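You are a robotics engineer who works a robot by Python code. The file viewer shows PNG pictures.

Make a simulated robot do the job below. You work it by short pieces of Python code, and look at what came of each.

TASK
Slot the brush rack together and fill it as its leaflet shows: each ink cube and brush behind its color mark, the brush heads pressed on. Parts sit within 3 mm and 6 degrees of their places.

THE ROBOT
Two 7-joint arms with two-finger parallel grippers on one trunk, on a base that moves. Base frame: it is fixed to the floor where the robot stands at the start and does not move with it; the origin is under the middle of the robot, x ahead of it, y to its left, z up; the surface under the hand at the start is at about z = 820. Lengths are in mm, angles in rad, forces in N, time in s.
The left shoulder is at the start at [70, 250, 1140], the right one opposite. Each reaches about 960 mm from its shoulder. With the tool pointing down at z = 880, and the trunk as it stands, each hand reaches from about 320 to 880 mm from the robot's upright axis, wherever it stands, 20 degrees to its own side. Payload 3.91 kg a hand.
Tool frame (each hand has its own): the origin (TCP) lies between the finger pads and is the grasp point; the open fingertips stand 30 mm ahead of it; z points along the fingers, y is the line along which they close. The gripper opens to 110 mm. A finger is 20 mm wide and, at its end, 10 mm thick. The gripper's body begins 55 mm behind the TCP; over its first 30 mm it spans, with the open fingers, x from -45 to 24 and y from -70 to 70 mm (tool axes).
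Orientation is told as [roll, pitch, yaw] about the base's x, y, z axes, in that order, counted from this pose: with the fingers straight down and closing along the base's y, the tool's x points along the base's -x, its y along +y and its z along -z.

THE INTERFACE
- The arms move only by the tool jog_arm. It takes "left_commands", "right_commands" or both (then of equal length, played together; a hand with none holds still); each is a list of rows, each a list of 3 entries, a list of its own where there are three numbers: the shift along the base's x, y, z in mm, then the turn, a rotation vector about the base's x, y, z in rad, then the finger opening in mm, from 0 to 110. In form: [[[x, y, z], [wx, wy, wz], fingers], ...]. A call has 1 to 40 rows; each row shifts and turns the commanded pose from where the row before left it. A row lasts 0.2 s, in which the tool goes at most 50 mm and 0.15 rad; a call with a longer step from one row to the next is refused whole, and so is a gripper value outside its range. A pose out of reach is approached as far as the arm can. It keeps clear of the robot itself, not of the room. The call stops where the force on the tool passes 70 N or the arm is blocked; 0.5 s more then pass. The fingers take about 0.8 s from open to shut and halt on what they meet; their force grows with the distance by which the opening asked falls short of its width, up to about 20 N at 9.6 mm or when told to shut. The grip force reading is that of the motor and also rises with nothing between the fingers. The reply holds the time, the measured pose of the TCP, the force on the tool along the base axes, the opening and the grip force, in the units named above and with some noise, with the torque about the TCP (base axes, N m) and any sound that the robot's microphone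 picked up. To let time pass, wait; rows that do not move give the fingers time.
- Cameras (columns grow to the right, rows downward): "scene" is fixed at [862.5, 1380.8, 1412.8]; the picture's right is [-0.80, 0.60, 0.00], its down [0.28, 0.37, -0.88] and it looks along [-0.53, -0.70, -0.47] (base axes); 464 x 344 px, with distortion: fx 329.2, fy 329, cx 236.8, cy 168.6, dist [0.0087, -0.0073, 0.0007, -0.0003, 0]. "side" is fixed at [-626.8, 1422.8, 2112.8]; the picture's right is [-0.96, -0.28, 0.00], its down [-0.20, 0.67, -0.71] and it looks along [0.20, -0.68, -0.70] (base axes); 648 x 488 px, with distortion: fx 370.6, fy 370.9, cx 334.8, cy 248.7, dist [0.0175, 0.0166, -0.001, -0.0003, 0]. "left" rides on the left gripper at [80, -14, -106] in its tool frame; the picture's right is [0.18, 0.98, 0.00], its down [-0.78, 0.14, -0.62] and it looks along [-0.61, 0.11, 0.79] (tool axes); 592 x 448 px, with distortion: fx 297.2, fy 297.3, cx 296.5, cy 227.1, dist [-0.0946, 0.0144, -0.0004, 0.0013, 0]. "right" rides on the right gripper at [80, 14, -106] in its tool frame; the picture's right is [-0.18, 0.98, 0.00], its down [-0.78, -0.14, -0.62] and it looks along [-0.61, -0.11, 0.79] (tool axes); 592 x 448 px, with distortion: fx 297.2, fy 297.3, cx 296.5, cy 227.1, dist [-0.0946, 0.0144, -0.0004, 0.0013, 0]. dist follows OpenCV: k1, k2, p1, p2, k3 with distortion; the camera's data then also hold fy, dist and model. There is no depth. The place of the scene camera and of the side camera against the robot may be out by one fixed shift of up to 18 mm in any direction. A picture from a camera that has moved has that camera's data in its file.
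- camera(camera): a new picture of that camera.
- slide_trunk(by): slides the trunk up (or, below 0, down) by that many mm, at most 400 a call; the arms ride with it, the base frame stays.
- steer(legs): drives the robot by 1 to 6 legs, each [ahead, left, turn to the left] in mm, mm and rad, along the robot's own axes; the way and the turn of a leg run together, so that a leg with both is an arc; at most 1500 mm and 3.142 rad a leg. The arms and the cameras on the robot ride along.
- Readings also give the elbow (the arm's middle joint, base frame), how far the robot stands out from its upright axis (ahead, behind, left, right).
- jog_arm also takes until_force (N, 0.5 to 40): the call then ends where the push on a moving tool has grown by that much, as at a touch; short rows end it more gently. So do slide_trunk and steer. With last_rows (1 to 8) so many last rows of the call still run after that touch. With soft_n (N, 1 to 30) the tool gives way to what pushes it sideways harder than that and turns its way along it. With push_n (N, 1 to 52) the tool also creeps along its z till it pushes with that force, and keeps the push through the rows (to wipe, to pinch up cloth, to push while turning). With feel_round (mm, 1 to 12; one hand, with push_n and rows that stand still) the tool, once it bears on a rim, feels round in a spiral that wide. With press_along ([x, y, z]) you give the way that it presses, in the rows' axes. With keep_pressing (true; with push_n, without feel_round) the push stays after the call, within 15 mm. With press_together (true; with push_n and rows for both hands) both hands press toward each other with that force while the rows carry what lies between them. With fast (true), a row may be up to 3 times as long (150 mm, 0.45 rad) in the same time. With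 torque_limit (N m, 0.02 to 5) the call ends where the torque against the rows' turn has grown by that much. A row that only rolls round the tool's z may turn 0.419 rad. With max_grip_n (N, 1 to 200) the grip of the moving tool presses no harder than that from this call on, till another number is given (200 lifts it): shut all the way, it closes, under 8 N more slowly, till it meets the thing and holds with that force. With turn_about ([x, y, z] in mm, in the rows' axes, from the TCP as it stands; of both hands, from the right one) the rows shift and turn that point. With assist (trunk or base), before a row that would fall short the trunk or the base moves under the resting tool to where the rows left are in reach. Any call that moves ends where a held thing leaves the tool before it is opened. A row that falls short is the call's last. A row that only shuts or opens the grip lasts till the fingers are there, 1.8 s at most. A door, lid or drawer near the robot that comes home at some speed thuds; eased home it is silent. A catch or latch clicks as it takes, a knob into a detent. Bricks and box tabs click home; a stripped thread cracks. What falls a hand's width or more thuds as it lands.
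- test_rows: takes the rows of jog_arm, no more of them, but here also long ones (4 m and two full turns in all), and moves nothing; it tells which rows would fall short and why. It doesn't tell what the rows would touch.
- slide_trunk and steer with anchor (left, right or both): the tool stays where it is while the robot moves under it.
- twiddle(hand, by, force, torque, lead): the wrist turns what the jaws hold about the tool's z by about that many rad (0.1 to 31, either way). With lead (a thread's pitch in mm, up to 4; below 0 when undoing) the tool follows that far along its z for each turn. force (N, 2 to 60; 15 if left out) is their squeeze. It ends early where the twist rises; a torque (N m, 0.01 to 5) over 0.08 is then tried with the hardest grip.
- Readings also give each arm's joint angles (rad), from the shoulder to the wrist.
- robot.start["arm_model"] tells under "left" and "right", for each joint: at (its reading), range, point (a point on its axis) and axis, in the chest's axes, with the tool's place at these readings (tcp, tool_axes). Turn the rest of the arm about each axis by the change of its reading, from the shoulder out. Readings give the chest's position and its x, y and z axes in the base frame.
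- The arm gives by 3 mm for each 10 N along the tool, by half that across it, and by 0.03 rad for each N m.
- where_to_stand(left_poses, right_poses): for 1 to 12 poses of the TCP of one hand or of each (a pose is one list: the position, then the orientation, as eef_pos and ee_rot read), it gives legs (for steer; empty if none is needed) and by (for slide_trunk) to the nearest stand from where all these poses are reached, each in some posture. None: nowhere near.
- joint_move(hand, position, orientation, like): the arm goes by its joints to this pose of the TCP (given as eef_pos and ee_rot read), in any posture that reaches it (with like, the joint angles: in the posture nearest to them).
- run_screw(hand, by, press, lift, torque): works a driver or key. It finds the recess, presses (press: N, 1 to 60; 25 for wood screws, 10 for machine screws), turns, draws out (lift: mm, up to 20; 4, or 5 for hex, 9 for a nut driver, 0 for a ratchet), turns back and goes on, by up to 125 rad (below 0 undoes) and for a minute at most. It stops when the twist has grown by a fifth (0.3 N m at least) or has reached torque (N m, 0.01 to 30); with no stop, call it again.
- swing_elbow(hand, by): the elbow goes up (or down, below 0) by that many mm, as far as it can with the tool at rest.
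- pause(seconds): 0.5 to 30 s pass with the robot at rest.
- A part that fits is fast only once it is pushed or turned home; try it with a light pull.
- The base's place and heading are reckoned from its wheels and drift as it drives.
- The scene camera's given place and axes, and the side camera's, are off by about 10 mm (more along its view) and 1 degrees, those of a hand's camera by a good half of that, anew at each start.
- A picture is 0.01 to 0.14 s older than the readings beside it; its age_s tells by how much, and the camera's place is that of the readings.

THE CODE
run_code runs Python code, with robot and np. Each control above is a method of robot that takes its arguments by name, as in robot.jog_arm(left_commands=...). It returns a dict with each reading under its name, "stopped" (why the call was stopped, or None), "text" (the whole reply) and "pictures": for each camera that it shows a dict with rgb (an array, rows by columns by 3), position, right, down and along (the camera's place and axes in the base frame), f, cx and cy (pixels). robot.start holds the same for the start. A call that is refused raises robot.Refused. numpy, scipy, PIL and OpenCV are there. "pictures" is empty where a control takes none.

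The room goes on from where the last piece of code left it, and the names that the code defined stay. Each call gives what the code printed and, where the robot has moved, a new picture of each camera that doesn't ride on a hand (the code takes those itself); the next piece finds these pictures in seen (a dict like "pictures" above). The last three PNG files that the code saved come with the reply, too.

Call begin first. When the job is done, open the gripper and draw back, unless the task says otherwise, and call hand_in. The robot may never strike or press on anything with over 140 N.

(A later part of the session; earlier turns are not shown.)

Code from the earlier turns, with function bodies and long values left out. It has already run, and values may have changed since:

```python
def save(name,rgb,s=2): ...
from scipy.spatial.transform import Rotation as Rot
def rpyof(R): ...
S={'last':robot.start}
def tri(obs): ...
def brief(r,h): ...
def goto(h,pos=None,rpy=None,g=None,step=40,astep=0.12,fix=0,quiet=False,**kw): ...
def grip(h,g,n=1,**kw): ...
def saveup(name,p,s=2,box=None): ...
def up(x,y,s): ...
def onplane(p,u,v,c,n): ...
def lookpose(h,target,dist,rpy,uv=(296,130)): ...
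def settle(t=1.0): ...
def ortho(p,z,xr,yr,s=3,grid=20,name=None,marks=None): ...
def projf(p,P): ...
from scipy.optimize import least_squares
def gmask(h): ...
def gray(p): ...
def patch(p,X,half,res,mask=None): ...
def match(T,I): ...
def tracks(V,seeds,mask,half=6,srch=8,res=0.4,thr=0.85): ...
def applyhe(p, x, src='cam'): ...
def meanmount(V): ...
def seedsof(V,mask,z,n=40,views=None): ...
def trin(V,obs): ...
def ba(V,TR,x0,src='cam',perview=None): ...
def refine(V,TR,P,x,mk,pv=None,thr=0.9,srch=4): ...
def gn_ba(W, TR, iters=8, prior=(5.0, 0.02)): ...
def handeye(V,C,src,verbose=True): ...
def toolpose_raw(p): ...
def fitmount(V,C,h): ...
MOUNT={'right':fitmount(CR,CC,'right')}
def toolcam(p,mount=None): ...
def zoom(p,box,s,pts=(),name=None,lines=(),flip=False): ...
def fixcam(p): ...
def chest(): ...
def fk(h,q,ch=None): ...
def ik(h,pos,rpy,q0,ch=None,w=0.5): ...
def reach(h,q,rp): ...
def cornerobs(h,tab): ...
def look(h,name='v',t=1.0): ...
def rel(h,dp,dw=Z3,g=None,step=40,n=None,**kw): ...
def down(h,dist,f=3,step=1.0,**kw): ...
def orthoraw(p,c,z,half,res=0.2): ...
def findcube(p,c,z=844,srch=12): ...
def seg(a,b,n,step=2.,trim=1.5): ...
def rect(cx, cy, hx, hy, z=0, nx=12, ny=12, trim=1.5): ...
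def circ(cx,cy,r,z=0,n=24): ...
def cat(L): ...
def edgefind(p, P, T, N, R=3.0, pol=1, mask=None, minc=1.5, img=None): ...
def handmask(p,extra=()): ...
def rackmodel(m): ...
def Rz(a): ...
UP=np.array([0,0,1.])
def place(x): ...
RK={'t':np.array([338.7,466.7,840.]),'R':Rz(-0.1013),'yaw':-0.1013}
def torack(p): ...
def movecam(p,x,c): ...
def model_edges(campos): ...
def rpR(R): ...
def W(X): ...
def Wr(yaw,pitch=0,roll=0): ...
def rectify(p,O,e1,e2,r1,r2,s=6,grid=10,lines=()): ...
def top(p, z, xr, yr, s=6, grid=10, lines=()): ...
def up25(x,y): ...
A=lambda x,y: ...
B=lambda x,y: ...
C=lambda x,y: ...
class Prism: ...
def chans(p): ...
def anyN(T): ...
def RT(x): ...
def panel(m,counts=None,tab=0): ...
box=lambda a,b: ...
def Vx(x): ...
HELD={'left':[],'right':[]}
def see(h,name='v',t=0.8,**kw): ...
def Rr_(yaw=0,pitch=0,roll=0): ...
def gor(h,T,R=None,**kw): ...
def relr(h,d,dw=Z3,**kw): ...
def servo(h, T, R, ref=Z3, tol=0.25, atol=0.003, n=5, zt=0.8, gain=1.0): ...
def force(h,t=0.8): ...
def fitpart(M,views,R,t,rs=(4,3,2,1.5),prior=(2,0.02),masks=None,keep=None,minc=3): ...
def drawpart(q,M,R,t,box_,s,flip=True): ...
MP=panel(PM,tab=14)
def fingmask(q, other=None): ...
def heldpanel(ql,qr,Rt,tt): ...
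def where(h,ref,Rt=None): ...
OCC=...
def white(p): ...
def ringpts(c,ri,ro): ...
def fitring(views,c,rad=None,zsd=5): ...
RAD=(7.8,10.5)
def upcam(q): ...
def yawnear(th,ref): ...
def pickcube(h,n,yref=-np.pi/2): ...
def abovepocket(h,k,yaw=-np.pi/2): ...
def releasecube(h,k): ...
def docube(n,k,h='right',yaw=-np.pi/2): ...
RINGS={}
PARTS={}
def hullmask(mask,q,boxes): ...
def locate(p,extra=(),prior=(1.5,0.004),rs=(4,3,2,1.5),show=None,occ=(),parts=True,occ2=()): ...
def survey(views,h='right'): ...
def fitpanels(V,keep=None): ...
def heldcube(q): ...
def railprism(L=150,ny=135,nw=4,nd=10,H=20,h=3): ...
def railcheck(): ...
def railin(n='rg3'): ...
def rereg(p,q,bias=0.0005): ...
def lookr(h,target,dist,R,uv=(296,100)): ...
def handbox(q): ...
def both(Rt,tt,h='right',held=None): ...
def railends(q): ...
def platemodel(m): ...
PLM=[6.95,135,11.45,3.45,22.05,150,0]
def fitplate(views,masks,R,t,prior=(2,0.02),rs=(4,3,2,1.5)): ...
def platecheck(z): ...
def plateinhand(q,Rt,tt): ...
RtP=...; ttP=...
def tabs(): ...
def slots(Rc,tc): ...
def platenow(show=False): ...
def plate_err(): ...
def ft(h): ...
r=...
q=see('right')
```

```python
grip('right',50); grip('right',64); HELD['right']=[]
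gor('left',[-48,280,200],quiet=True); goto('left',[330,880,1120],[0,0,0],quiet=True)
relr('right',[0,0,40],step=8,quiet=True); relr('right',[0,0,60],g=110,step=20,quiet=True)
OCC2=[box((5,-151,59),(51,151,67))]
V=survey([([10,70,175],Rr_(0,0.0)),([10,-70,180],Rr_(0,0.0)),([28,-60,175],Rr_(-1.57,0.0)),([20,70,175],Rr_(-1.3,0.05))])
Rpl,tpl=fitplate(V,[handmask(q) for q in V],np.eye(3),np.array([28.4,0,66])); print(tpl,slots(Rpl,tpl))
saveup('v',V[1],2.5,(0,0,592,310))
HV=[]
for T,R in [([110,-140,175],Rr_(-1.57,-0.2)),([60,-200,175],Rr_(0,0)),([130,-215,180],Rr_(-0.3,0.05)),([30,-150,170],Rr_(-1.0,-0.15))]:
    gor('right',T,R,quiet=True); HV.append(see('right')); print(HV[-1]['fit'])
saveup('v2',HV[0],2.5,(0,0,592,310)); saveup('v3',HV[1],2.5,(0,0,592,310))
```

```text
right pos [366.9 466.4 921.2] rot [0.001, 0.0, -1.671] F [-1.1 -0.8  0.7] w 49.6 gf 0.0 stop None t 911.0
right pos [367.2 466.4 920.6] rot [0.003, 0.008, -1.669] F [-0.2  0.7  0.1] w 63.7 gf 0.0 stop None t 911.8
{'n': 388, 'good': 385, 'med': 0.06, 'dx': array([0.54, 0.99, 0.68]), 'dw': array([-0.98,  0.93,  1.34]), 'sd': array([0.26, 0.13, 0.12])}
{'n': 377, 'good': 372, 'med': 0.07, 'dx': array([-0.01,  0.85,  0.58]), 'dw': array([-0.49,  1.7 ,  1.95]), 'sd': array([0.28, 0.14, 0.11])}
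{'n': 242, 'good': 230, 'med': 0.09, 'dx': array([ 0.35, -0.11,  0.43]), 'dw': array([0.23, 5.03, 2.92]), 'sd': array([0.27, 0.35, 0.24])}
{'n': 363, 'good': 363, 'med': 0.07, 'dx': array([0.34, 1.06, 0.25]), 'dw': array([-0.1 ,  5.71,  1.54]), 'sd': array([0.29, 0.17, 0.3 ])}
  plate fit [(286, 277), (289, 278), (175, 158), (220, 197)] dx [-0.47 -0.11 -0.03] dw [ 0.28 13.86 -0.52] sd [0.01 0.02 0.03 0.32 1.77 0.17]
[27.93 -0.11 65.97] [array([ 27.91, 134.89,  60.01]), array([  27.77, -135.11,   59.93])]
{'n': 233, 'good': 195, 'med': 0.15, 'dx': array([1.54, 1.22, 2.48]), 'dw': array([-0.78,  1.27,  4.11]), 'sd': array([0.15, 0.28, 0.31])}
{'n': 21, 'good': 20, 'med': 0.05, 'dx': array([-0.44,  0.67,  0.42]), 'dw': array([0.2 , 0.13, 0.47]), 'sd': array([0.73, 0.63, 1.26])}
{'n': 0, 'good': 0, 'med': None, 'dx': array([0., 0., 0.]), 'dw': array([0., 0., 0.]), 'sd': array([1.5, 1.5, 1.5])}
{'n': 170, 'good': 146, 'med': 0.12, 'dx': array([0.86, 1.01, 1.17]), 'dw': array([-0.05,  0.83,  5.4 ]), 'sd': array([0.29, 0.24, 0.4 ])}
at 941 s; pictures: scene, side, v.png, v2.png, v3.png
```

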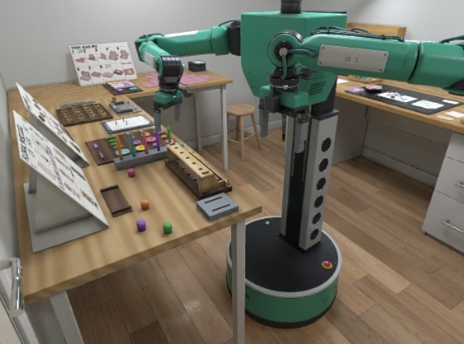

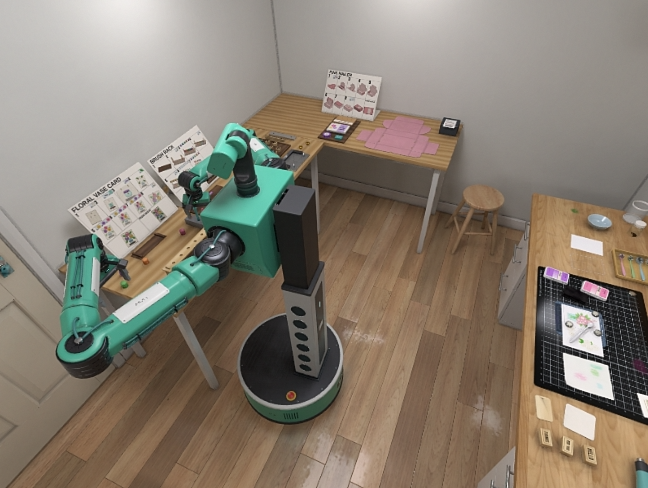

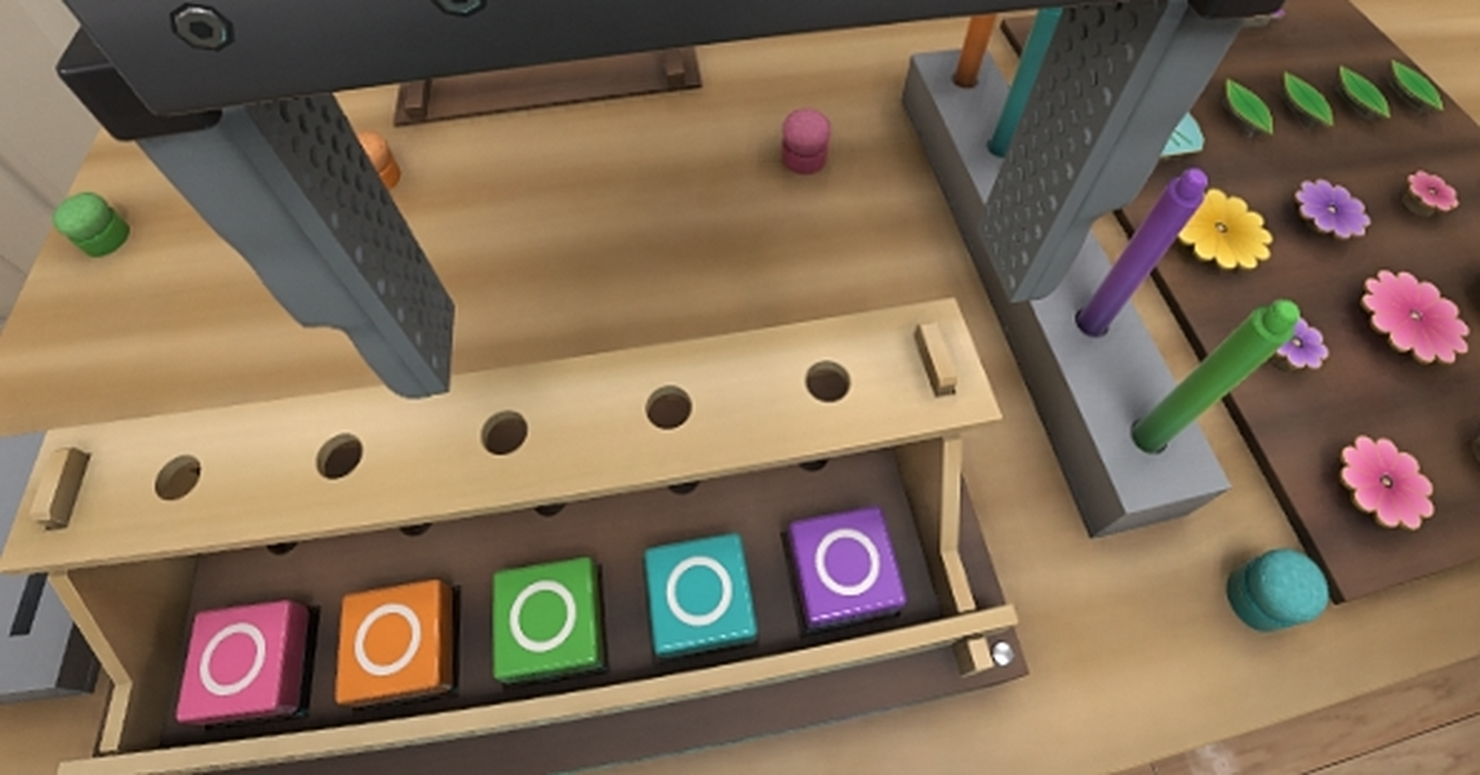

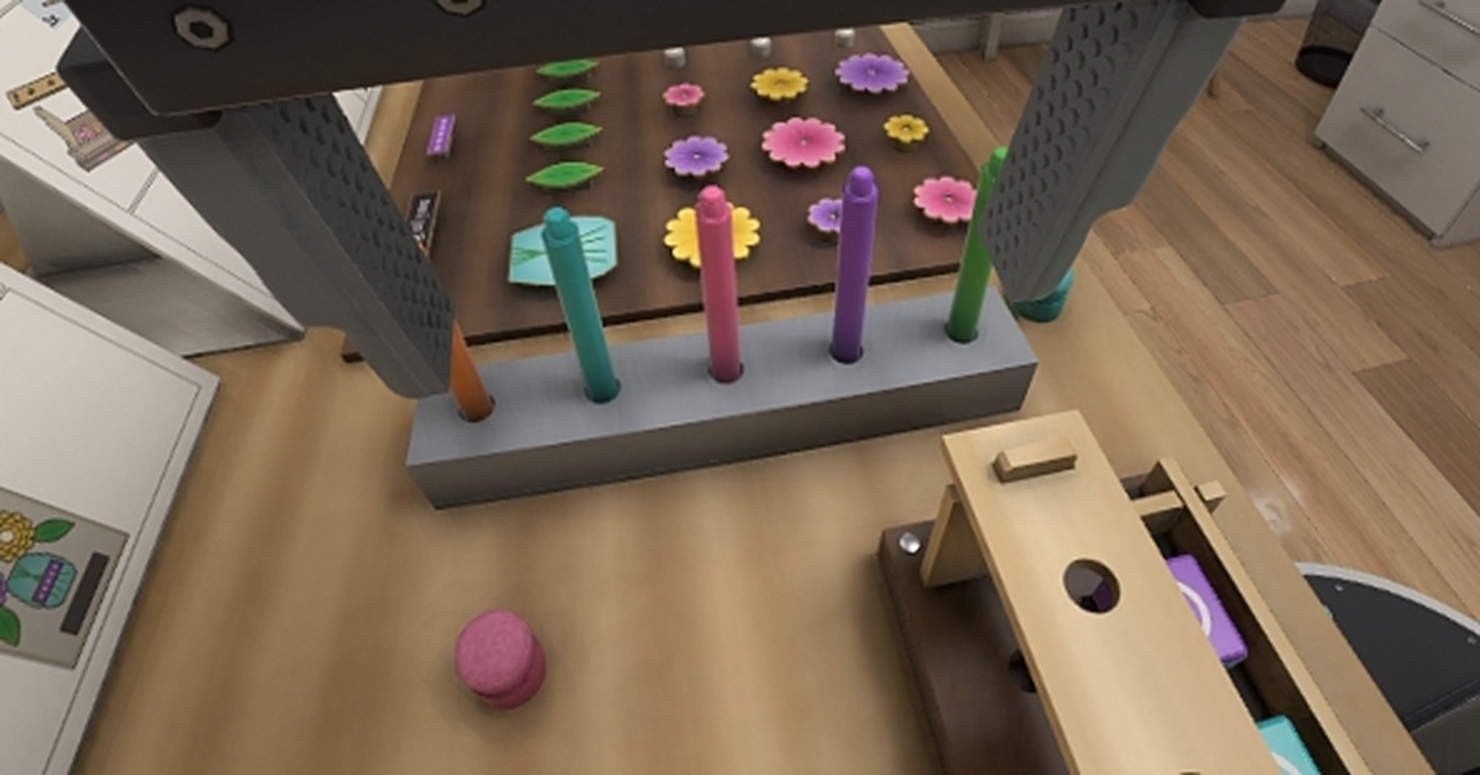

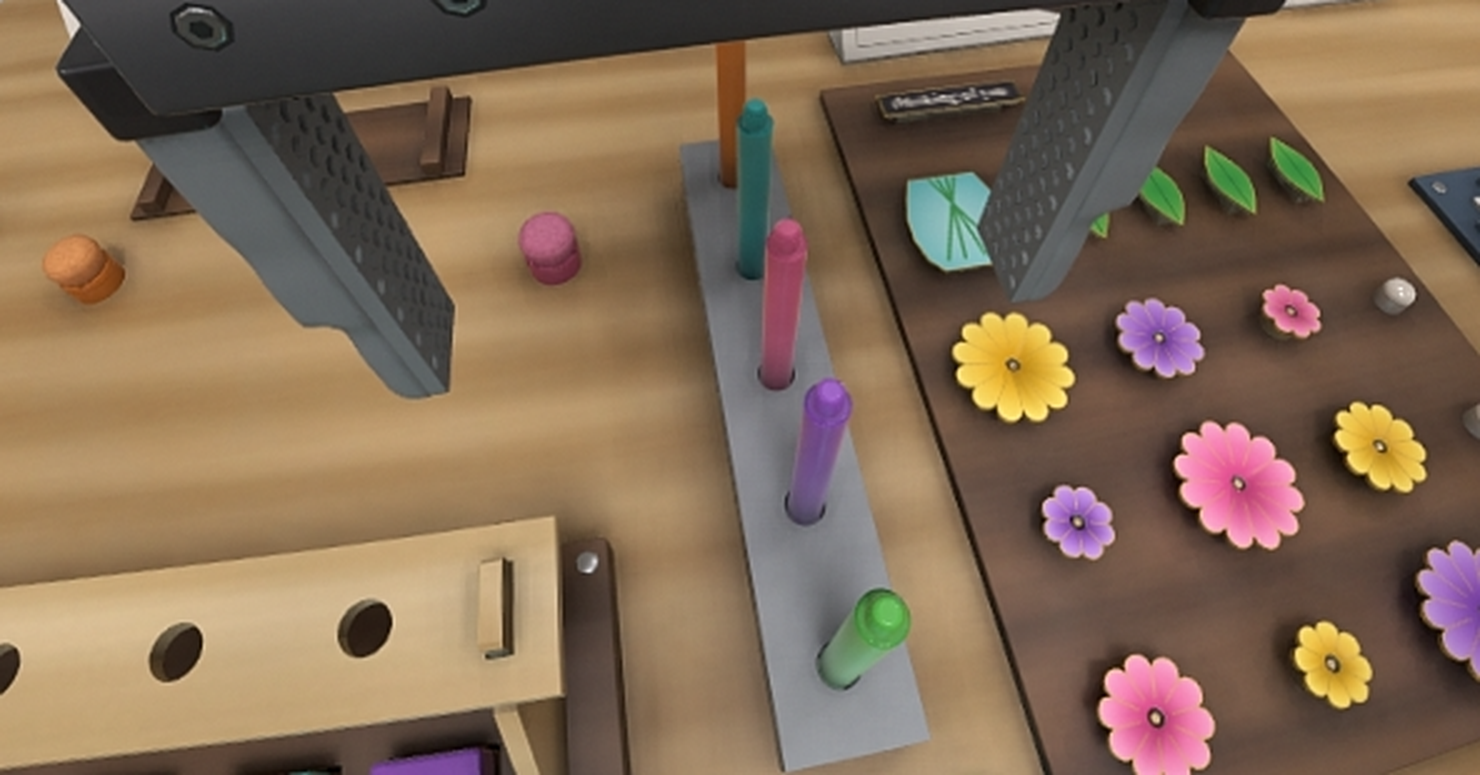

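```python
PLATE=[Rz(Rot.from_matrix(Rpl).as_rotvec()[2]),tpl.copy()]; PHOLES=[-2,-1,0,1,2]; OCC3=[]
def locate(p,extra=(),prior=(1.5,0.004),rs=(4,3,2,1.5),show=None,occ=(),parts=True,occ2=()):
    q0=torack(p); c=q0['T']; x=np.zeros(6); mp=hullmask(handmask(p,extra),q0,list(occ2)+OCC3); m0=hullmask(mp.copy(),q0,OCC2); m1=hullmask(m0.copy(),q0,occ); pr=np.repeat(np.array(prior,float),3)
    G=[]; P,T=model_edges(q0['position']); G.append([P,T,np.cross(T,UP),1,m1,2.0,None])
    for X in RINGS.values():
        P,T,pol=ringpts(X,*RAD); G.append([P,T,np.cross(T,UP),pol,m0,5,[white(q0)]])
    if parts:
        for M,R,t,keep in PARTS.values():
            k=keep&~M.hides(M.P,R.T@(q0['position']-t)); T=M.T[k]@R.T
            if k.any(): G.append([M.P[k]@R.T+t,T,anyN(T),0,m0,4,chans(q0)])
        R,t=PLATE; P2,T2=rect(0,0,PLM[4],PLM[5],nx=10,ny=60,trim=3); v=R.T@(q0['position']-t)-P2; v/=np.linalg.norm(v,axis=1,keepdims=True); k=(np.cross(T2,UP)*v).sum(1)<-0.02
        P,T=cat([circ(0,k_*50,PLM[0],n=36) for k_ in PHOLES]+[(P2[k],-T2[k])]); G.append([P@R.T+t,T@R.T,np.cross(T,UP)@R.T,1,mp,4,None])
    for g in G:
        k=np.ones(len(g[0]),bool)
        for M,R,t,keep in PARTS.values(): k&=~M.hides((g[0]-t)@R,R.T@(q0['position']-t))
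        g.append(k)
    P=np.vstack([g[0] for g in G])
    for Rr in rs:
        qq=movecam(q0,x,c); E=[edgefind(qq,g[0],g[1],g[2],Rr,g[3],g[4],g[5],g[6]) for g in G]
        u=np.vstack([e[0] for e in E]); n=np.vstack([e[1] for e in E]); ok=np.concatenate([e[2]&g[7] for e,g in zip(E,G)])
        def f(x):
            r=((projf(movecam(q0,x,c),P[ok])-u[ok])*n[ok]).sum(1); sc=0.15*Rr
            return np.r_[np.sign(r)*sc*np.sqrt(np.log1p((r/sc)**2))/0.3,x/pr]
        s=least_squares(f,x,x_scale=pr); x=s.x
    q=movecam(q0,x,c); r=((projf(q,P[ok])-u[ok])*n[ok]).sum(1)
    q['fit']=dict(n=int(ok.sum()),good=int((abs(r)<0.4).sum()),med=round(float(np.median(abs(r))),2) if ok.any() else None,dx=x[:3],dw=x[3:]*1000,sd=np.sqrt(np.diag(np.linalg.inv(s.jac.T@s.jac)))[:3])
    q['used']=P[ok][abs(r)<0.4]
    if show: zoom(p,(0,0,592,330),2.5,pts=projf(q,q['used']),name=show,flip=True)
    return q
def unrack(q):
    p=dict(q); T,R=toolpose_raw(p); t,Mc=MOUNT[p['hand']]; p['T'],p['R']=T,R; p['position']=T+R@t; p['right'],p['down'],p['along']=Mc@R.T; return p
fitpanels(V,(MP.P[:,2]>1)&(MP.P[:,0]>-38)&(MP.P[:,0]<0))
HV=[locate(unrack(q),occ=OCC) for q in HV]; V=[locate(unrack(q),occ=OCC) for q in V]
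for q in HV+V: print(q['fit'])
H0=lambda x,y:(HV[0],*up25(x,y)); H1=lambda x,y:(HV[1],*up25(x,y))
for n,o in dict(tt=[H0(556,213),H1(755,105)],pt=[H0(711,192),H1(787,228)],put=[H0(861,173),H1(828,390)],gt=[H1(883,605),(V[1],*up25(1285,308))],tb=[H0(602,391),H1(750,268)],pb=[H0(726,372),H1(777,378)],pub=[H0(846,353),H1(806,510)],gb=[H0(962,332),H1(840,667)],ob=[H0(476,410),H1(730,178)]).items(): print(n,tri(o))
save('m',rectify(HV[0],[0,-222,0],[-1,0,0],[0,0,1],(-230,20),(-10,110),s=6),1)
```

```text
part fit [(54, 53), (54, 54), (53, 51), (25, 23)] dx [0.05 0.33 0.32] dw [-2.36  0.82  4.15] sd [0.1  0.25 0.12 5.27 1.84 5.84]
  part fit [(54, 54), (54, 54), (0, 0), (54, 54)] dx [0.3  0.02 0.31] dw [-0.95  1.41 -0.69] sd [0.1  0.21 0.1  4.4  1.78 4.79]
{'n': 196, 'good': 176, 'med': 0.11, 'dx': array([1.03, 0.39, 1.01]), 'dw': array([0.32, 3.14, 3.28]), 'sd': array([0.14, 0.18, 0.27])}
{'n': 124, 'good': 111, 'med': 0.16, 'dx': array([ 0.14,  0.9 , -0.29]), 'dw': array([0.71, 0.51, 1.08]), 'sd': array([0.32, 0.17, 0.57])}
{'n': 0, 'good': 0, 'med': None, 'dx': array([0., 0., 0.]), 'dw': array([0., 0., 0.]), 'sd': array([1.5, 1.5, 1.5])}
{'n': 176, 'good': 164, 'med': 0.11, 'dx': array([0.76, 0.65, 0.93]), 'dw': array([1.21, 0.56, 4.56]), 'sd': array([0.22, 0.18, 0.21])}
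{'n': 947, 'good': 929, 'med': 0.08, 'dx': array([0.65, 0.98, 0.71]), 'dw': array([-0.8 ,  1.84,  2.1 ]), 'sd': array([0.11, 0.06, 0.06])}
{'n': 916, 'good': 900, 'med': 0.09, 'dx': array([0.32, 0.7 , 0.49]), 'dw': array([0.25, 3.25, 2.54]), 'sd': array([0.11, 0.06, 0.05])}
{'n': 598, 'good': 579, 'med': 0.09, 'dx': array([ 0.25, -0.14,  0.6 ]), 'dw': array([0.6 , 3.79, 3.01]), 'sd': array([0.08, 0.09, 0.1 ])}
{'n': 870, 'good': 865, 'med': 0.09, 'dx': array([0.07, 1.09, 0.27]), 'dw': array([-0.09,  3.87,  2.13]), 'sd': array([0.08, 0.06, 0.08])}
tt (array([ 155.05, -225.15,  107.73]), [0.34, 0.34])
pt (array([ 105.2 , -225.01,  107.62]), [0.58, 0.58])
put (array([  55.48, -224.39,  107.85]), [0.41, 0.41])
gt (array([   6.4 , -223.98,  107.89]), [0.16, 0.16])
tb (array([ 155.14, -224.22,   14.07]), [0.56, 0.56])
pb (array([ 104.83, -225.54,   12.2 ]), [0.55, 0.55])
pub (array([  54.35, -225.47,   12.09]), [0.51, 0.51])
gb (array([   4.44, -224.64,   14.69]), [0.05, 0.05])
ob (array([ 205.38, -223.97,   14.33]), [0.4, 0.4])
at 941 s; pictures: m.png
```

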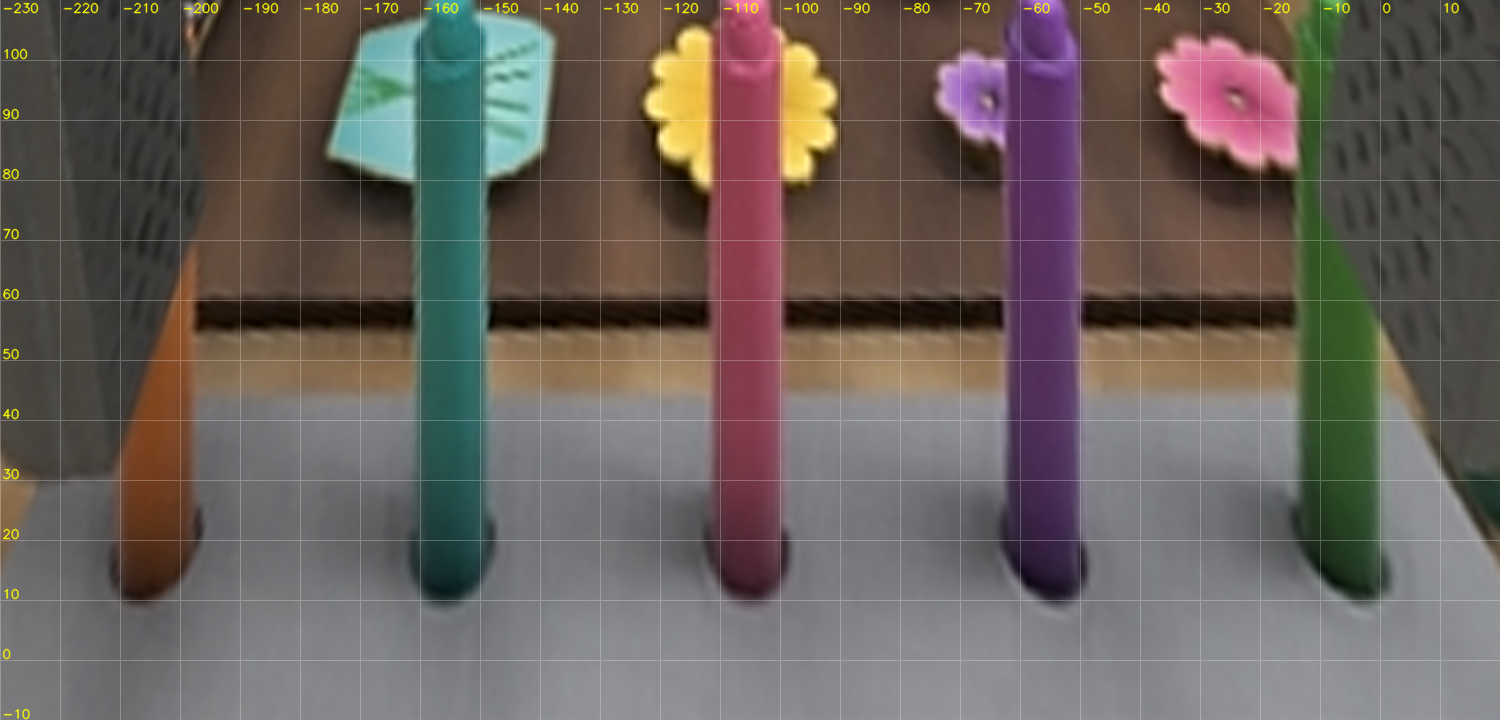

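```python
def cylpts(c,A,D,r,ss):
    P=A+np.array(ss)[:,None]*D; v=c-A; v=v-(v@D)*D; d=np.linalg.norm(v); v/=d; w=np.cross(D,v); sn=r/d; cs=np.sqrt(1-sn*sn)
    N=np.vstack([np.tile(s_*cs*w+sn*v,(len(ss),1)) for s_ in(1,-1)]); return np.vstack([P,P])+r*N,np.tile(D,(2*len(ss),1)),N
def fitcyl(views,masks,A,D,r,ss,prior=(2,0.03),rs=(4,3,2,1.5),quiet=False):
    # the axis runs through A along D; ss: one list of places along it for each view
    A=np.array(A,float); D=np.array(D,float)/np.linalg.norm(D); e1=np.cross([0,1,0],D); e1/=np.linalg.norm(e1); e2=np.cross(D,e1)
    pr=np.array([prior[0]]*2+[prior[1]]*2+[0.15]*len(views)); x=np.zeros(len(pr))
    def cur(x):
        d=D+x[2]*e1+x[3]*e2; return A+x[0]*e1+x[1]*e2,d/np.linalg.norm(d)
    for Rr in rs:
        a,d=cur(x); E=[edgefind(q,*cylpts(q['position'],a,d,r+x[4+j],ss[j]),Rr,0,masks[j],3,chans(q)) for j,q in enumerate(views)]
        def res(x):
            a,d=cur(x); return [((projf(q,cylpts(q['position'],a,d,r+x[4+j],ss[j])[0])-E[j][0])*E[j][1]).sum(1)[E[j][2]] for j,q in enumerate(views)]
        def f(x):
            rr=np.concatenate(res(x)); sc=0.15*Rr; return np.r_[np.sign(rr)*sc*np.sqrt(np.log1p((rr/sc)**2))/0.3,x/pr]
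        s=least_squares(f,x,x_scale=pr); x=s.x
    a,d=cur(x)
    if not quiet: print('  cyl',[(len(v),int((abs(v)<0.4).sum())) for v in res(x)],a,d[:2]*1000,'r',r+x[4:])
    return a,d
def drawcyl(q,a,d,r,s0,s1,half=50,s=5,extra=()):
    P,_,_=cylpts(q['position'],a,d,r,np.linspace(s0,s1,12)); u=projf(q,P); c=u.mean(0); c=np.clip(c,[half,half*1.6],[592-half,448-half*1.6]).astype(int)
    return zoom(q,(c[0]-half,c[1]-int(half*1.6),c[0]+half,c[1]+int(half*1.6)),s,lines=[u[i:i+2] for i in list(range(0,12,2))+list(range(12,24,2))]+[projf(q,e) for e in extra],flip=True)
HAND={}
for n,X in dict(green=5,purple=55,pink=105,teal=155,orange=205).items():
    vs=[HV[0],HV[3],V[1],HV[1]]; a,d=fitcyl(vs,[handmask(q) for q in vs],[X,-224.7,87],UP,6,[np.arange(-62,8,2.)]*4); HAND[n]=(a,d)
Ro=Rr_(-np.pi/2-0.15,-0.95); To=[100,235,200]
gor('left',[60,300,260],Rr_(-1.0,-0.4),g=0,quiet=True)
if reach('left',W(To),rpyof(RK['R']@Ro)): gor('left',To,Ro)
def athandle(n):
    a,d=HAND[n]; R=Rr_(0)
    gor('right',[a[0],a[1],185],R,g=32,quiet=True); gor('right',[a[0],a[1],150],R,step=12,quiet=True)
    relr('right',[0,0,-40],step=4,until_force=3,quiet=True)
    for i in range(3):
        q=see('right'); a2,d2=fitcyl([q],[handmask(q)],a,d,6,[np.arange(-62,8,2.)],prior=(1.5,0.004)); e=np.array([a[0],a2[1],104])-q['T']; print('  off',e,q['fit']['good'])
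        if abs(e[1])<0.5 and abs(e[0])<1 and abs(e[2])<1.2: break
        relr('right',e*0.85,step=2,until_force=3,quiet=True)
    return q
q=athandle('green'); saveup('v',q,2); ql=see('left',name='o',t=0); print(ql['fit']); saveup('v2',ql,2.5,(0,0,592,310))
```

```text
cyl [(30, 27), (70, 58), (70, 60), (69, 56)] [   4.68 -223.95   87.  ] [-10.73  15.72] r [5.63 5.69 5.68 5.87]
  cyl [(69, 44), (70, 40), (56, 42), (70, 53)] [  54.92 -224.52   87.  ] [-3.97  4.19] r [5.78 5.9  5.7  5.77]
  cyl [(70, 44), (70, 48), (0, 0), (70, 52)] [ 105.34 -224.66   87.  ] [ 7.15 -1.5 ] r [5.98 6.   6.   5.76]
  cyl [(70, 45), (69, 53), (1, 1), (70, 33)] [ 155.4  -224.67   87.  ] [ 4.1  13.45] r [5.85 6.16 6.   5.77]
  cyl [(12, 11), (69, 61), (20, 16), (44, 37)] [ 206.44 -225.42   87.  ] [4.01 0.25] r [6.07 5.78 5.88 5.69]
left pos [ 463.8  695.5 1041.1] rot [-0.002, -0.955, -1.821] F [0.  1.1 0.3] w 0.1 gf 16.2 stop None t 945.6
  cyl [(66, 52)] [   7.89 -224.94   87.05] [-13.86   6.1 ] r [5.53]
  off [-1.07 -1.03 -5.02] 301
  cyl [(68, 50)] [   7.95 -224.87   87.05] [-13.21   6.93] r [5.52]
  off [-0.29  0.42 -1.72] 293
  cyl [(65, 46)] [   7.84 -224.66   87.05] [-12.59  10.74] r [5.55]
  off [-0.49  0.02 -0.89] 299
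{'n': 468, 'good': 381, 'med': 0.14, 'dx': array([0.95, 2.05, 0.05]), 'dw': array([-1.87,  8.5 ,  2.77]), 'sd': array([0.26, 0.47, 0.36])}
at 955 s; pictures: scene, side, v.png, v2.png
```

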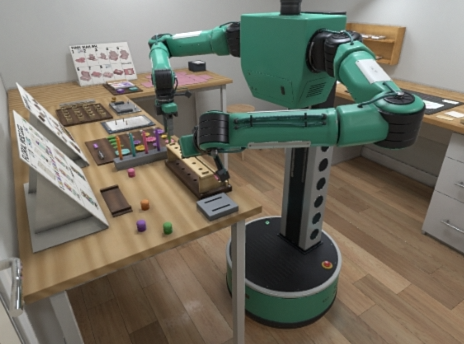

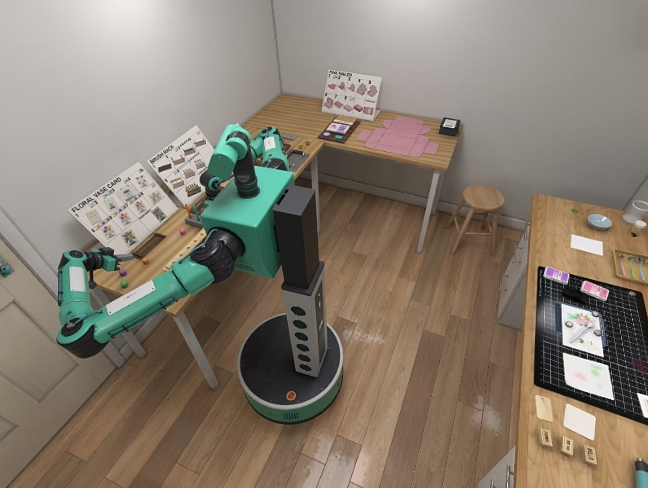

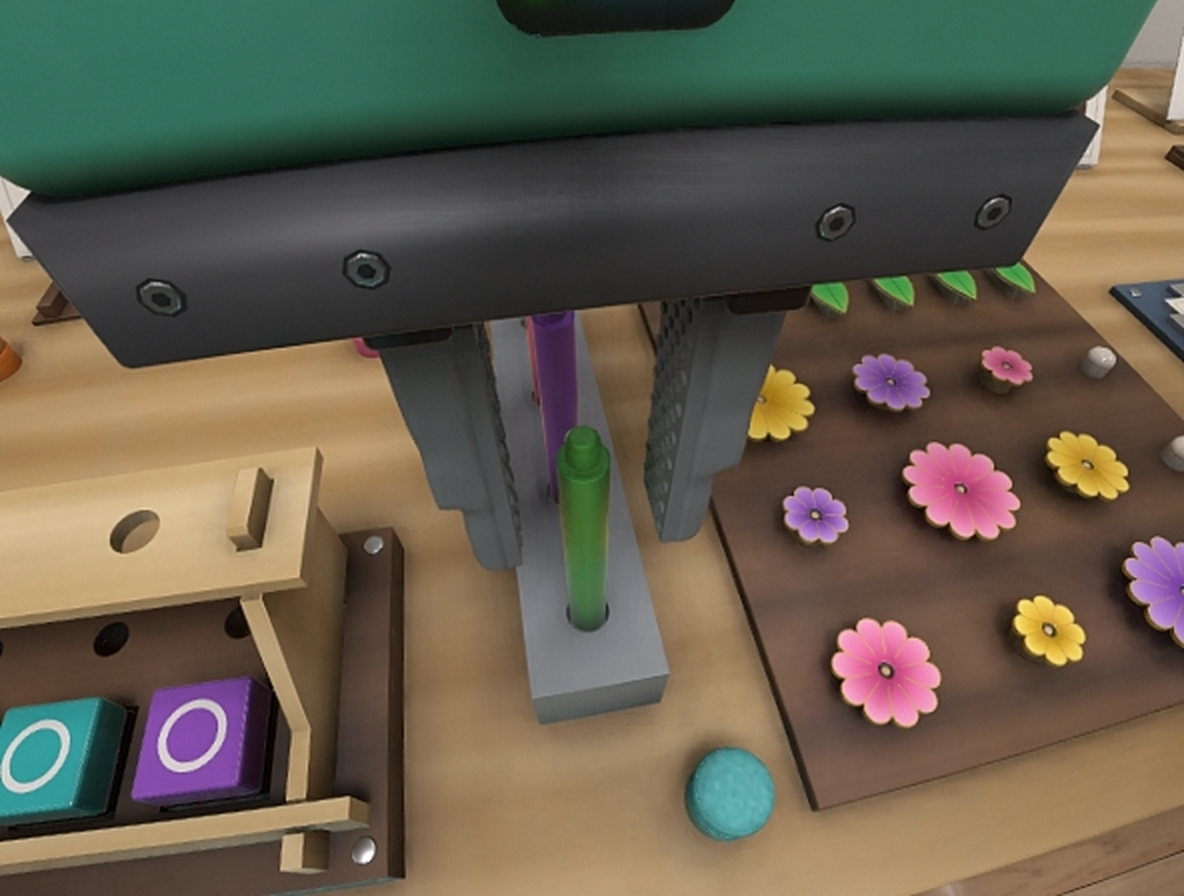

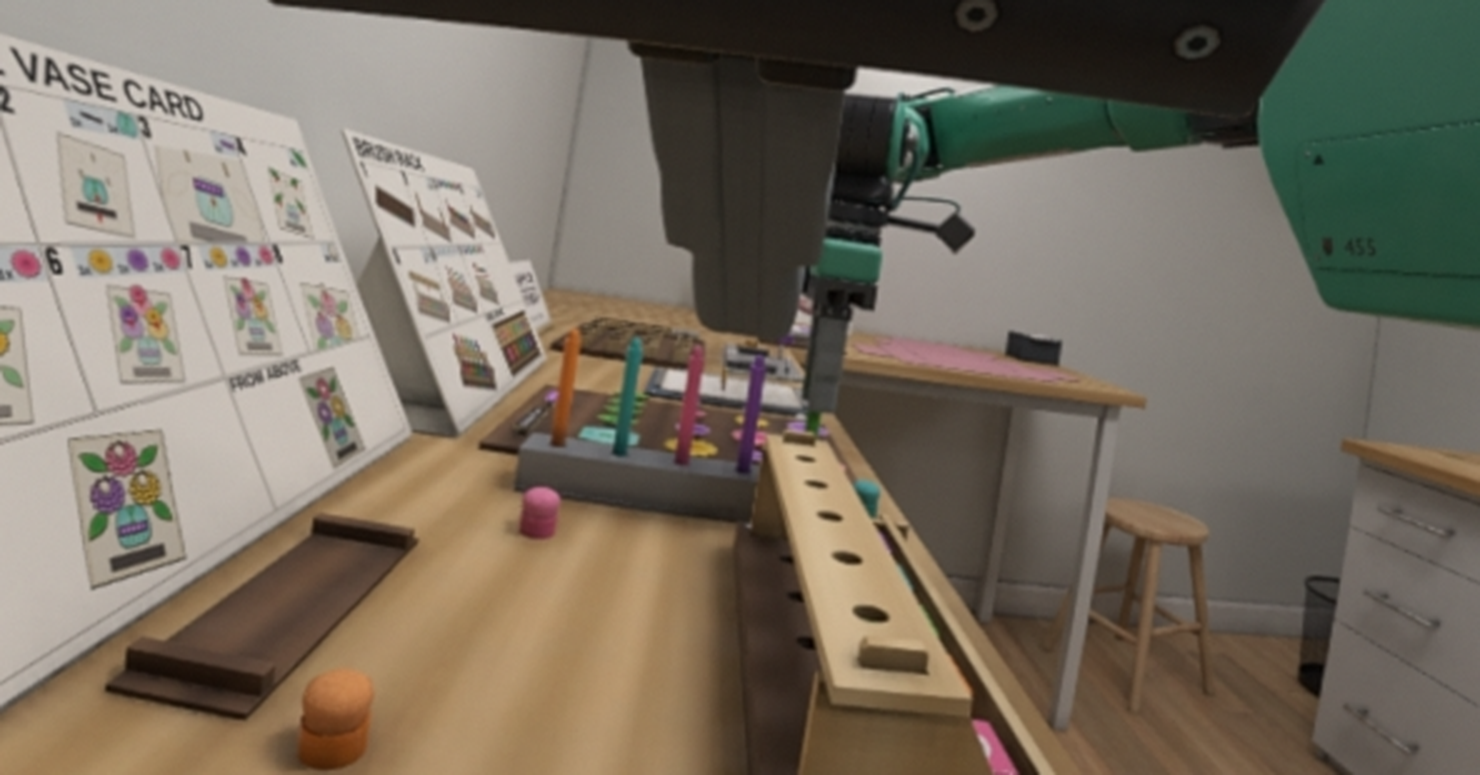

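```python
def lifthandle():
    grip('right',16,max_grip_n=14,quiet=True); grip('right',0,quiet=True); grip('right',0,2); ft('right')
    assert 9<S['last']['right_gripper_width']<13
    r=relr('right',[0,0,36],step=2,until_force=6,quiet=True); assert not r['stopped']
    HELD['right']=[box((-8,-8,-8),(8,8,125))]
    r=relr('right',[0,0,110],step=12,quiet=True); assert not r['stopped']
lifthandle()
gor('right',[28,0,250],Rr_(0),step=15,quiet=True); gor('right',[28,0,215],Rr_(0),step=6,until_force=3)
qr,ql,Rc,tc,m1,m2=both(np.eye(3),np.zeros(3)); print(qr['fit'],ql['fit'],qr['T'],sep='\n')
A=qr['T']+qr['R']@[0,0,0]; D=-qr['R'][:,2]
save('m',np.hstack([drawcyl(qr,A,D,5.5,-120,-30),drawcyl(ql,A,D,5.5,-120,-30)]),1); saveup('v',qr,2)
```

```text
right pos [321.2 244.8 944.7] rot [-0.003, 0.004, -0.102] F [-0.1 -0.9  2. ] w 11.2 gf 13.1 stop None t 957.6
  F [ 0.2  -0.13  2.19] M [-0.011, 0.009, -0.01]
right pos [ 368.7  468.9 1053.7] rot [-0.006, -0.001, -0.103] F [ 0.1  0.1 -0.3] w 11.1 gf 13.0 stop None t 970.8
{'n': 800, 'good': 792, 'med': 0.09, 'dx': array([-0.35,  0.05,  0.62]), 'dw': array([0.14, 3.3 , 1.99]), 'sd': array([0.15, 0.1 , 0.05])}
{'n': 462, 'good': 393, 'med': 0.14, 'dx': array([1.  , 2.29, 0.59]), 'dw': array([-0.78,  7.75,  2.08]), 'sd': array([0.25, 0.41, 0.33])}
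[ 29.16   0.84 214.02]
at 972 s; pictures: scene, side, m.png, v.png
```

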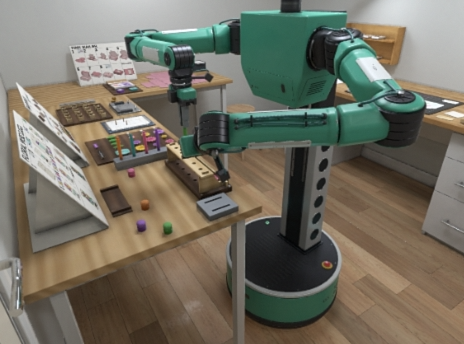

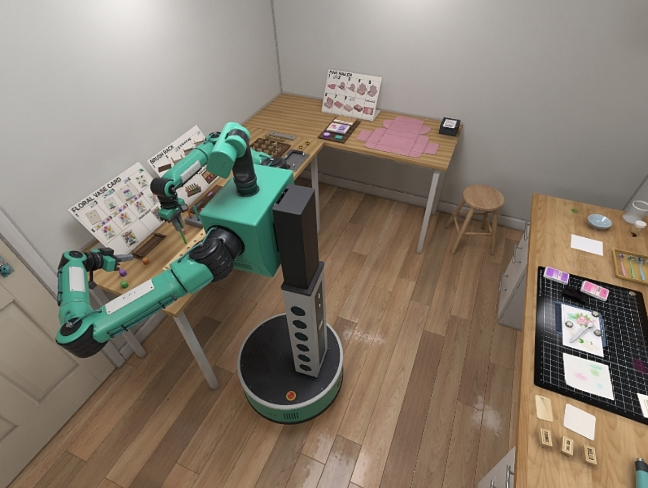

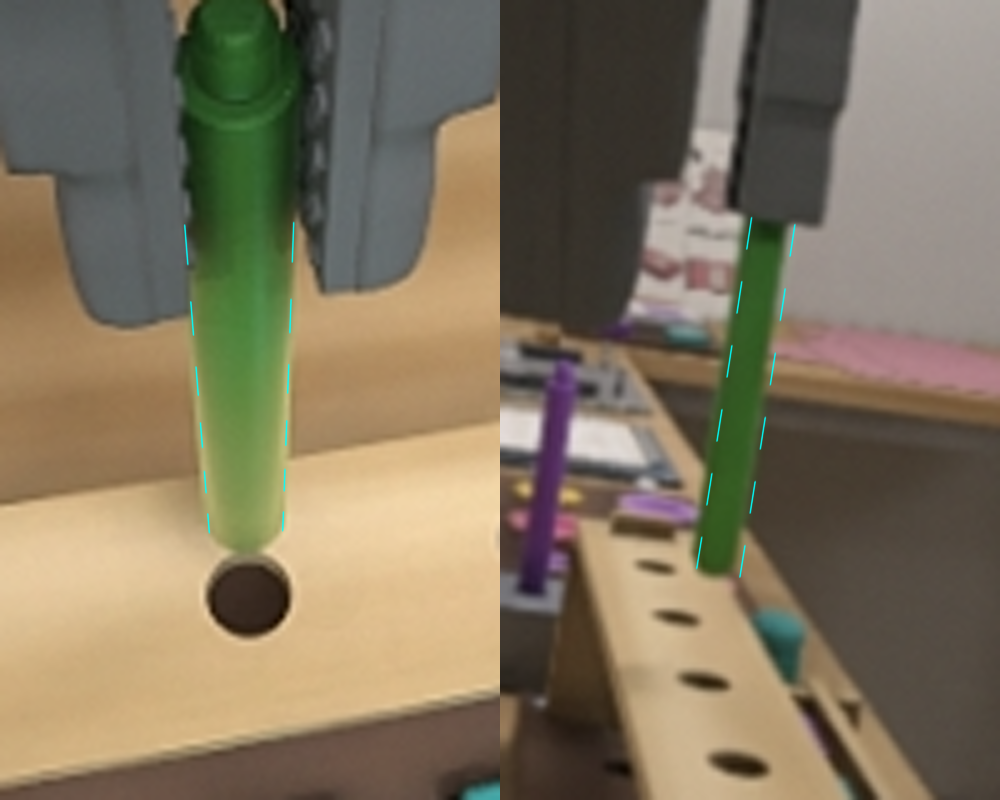

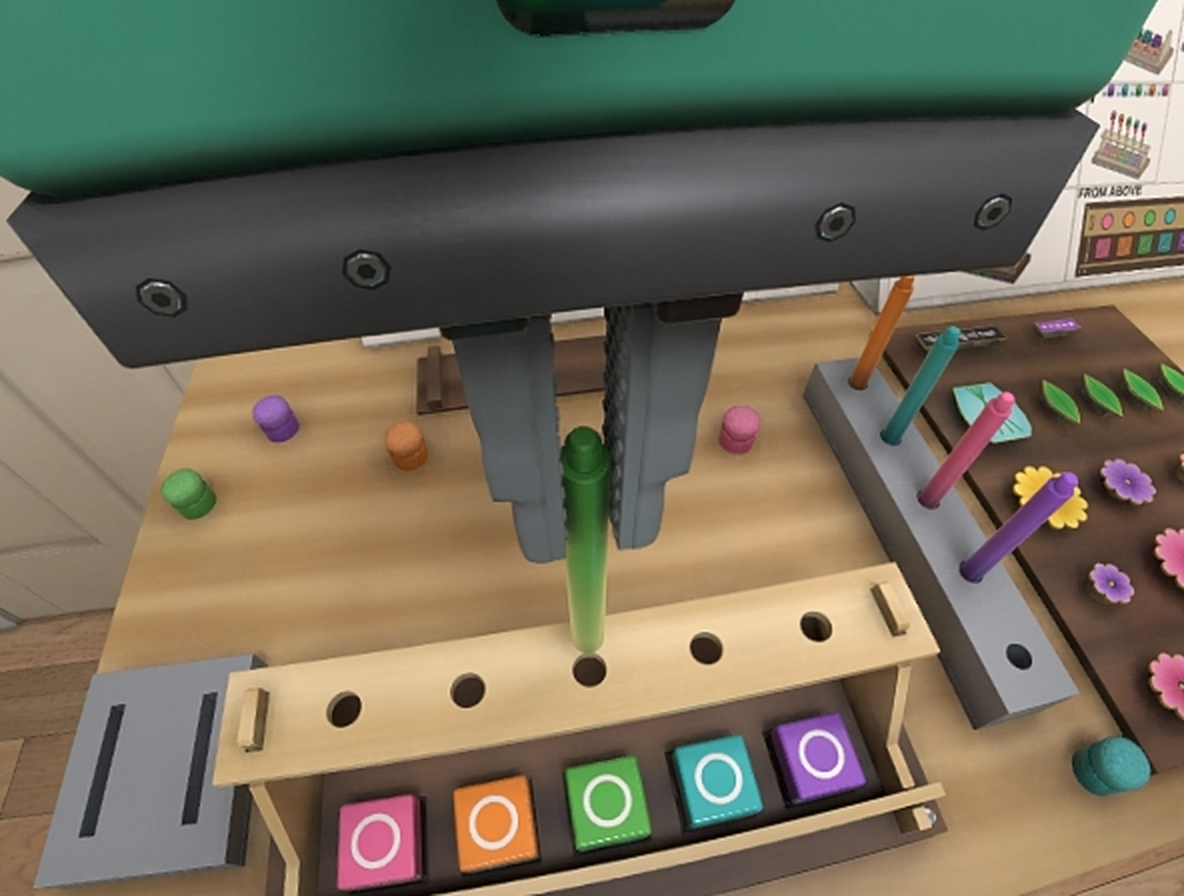

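```python
def heldhandle(at=None,dt=None,show=True):
    qr,ql,Rc,tc,m1,m2=both(np.eye(3),np.zeros(3))
    at=np.array([0,0,20.]) if at is None else at; dt=np.array([0,0,-1.]) if dt is None else dt
    A=qr['T']+qr['R']@at; D=qr['R']@dt; hb=handbox(qr); m2=hullmask(handmask(ql),ql,hb[1:2])
    zmin=max(-95,69-A[2])
    m1=fingmask(qr)
    a,d=fitcyl([qr,ql],[m1,m2],A,D,5.6,[np.arange(zmin,-14,2.),np.arange(zmin,-14,1.5)],prior=(2,0.03))
    at=qr['R'].T@(a-qr['T']); dt=qr['R'].T@d; print('  in hand',at,dt[:2]*1000,'foot',a-99*d)
    if show: save('m',np.hstack([drawcyl(qr,a,d,5.6,-99,-10),drawcyl(ql,a,d,5.6,-99,-10)]),1)
    return at,dt,qr
def upright(dt,yaw=0):
    # tool axes that set the tool direction dt straight up
    R=Rr_(yaw); v=R@dt; w=np.cross(v,UP); return Rot.from_rotvec(w/max(np.linalg.norm(w),1e-9)*np.arcsin(np.linalg.norm(w))).as_matrix()@R
def overhole(k):
    at,dt,q=heldhandle(); ref=at-99*dt; Rg=upright(dt); Hk=np.array([28.0,50*k-0.05,0])
    e=Hk+[0,0,76]-(q['T']+q['R']@ref); w=Rot.from_matrix(Rg@q['R'].T).as_rotvec(); relr('right',e-np.cross(w,q['R']@ref),w,step=4,until_force=3,quiet=True)
    servo('right',Hk+[0,0,74],Rg,ref,tol=0.6,atol=0.006,n=3,gain=0.7,zt=2.5)
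    at,dt,q=heldhandle(at,dt); ref=at-99*dt; Rg=upright(dt)
    relr('right',[0,0,-3],step=1,until_force=3,quiet=True)
    q=servo('right',Hk+[0,0,70.5],Rg,ref,tol=0.35,atol=0.012,n=4,gain=0.7,zt=1.5)
    return q,ref,Rg,at,dt
q,ref,Rg,at,dt=overhole(0); saveup('v',q,2)
```

```text
cyl [(79, 48), (101, 68)] [ 30.86   0.66 194.03] [3.72 4.39] r [5.94 5.51]
  in hand [-1.74 -0.11 20.  ] [-2.96 -1.4 ] foot [30.49  0.22 95.03]
  err [-0.93 -0.9  -3.08] [-1.47 -0.4  -6.78] fit 774 0.1 [ 0.35  1.2  -0.08]
  err [ 0.02 -0.24 -0.47] [-0.47 -0.99  1.94] fit 771 0.11 [-0.07  1.14  0.84]
  cyl [(76, 56), (107, 69)] [ 28.22   0.9  173.49] [ 3.29 17.59] r [5.19 5.53]
  in hand [-1.87  0.64 20.  ] [-5.22 16.71] foot [27.89 -0.84 74.5 ]
  err [ 0.41  1.03 -0.93] [17.92 -3.59  2.04] fit 757 0.1 [0.77 0.26 0.58]
  err [ 0.75  0.87 -0.14] [ 6.66 -6.74  2.07] fit 775 0.1 [-0.04  0.48  0.49]
  err [ 0.57  0.28 -0.49] [ 6.63 -6.99  1.98] fit 770 0.11 [0.73 1.64 0.47]
  err [-0.12  0.23  0.3 ] [ 6.71 -7.02  1.91] fit 790 0.11 [-0.11  0.78  0.18]
at 983 s; pictures: scene, side, m.png, v.png
```

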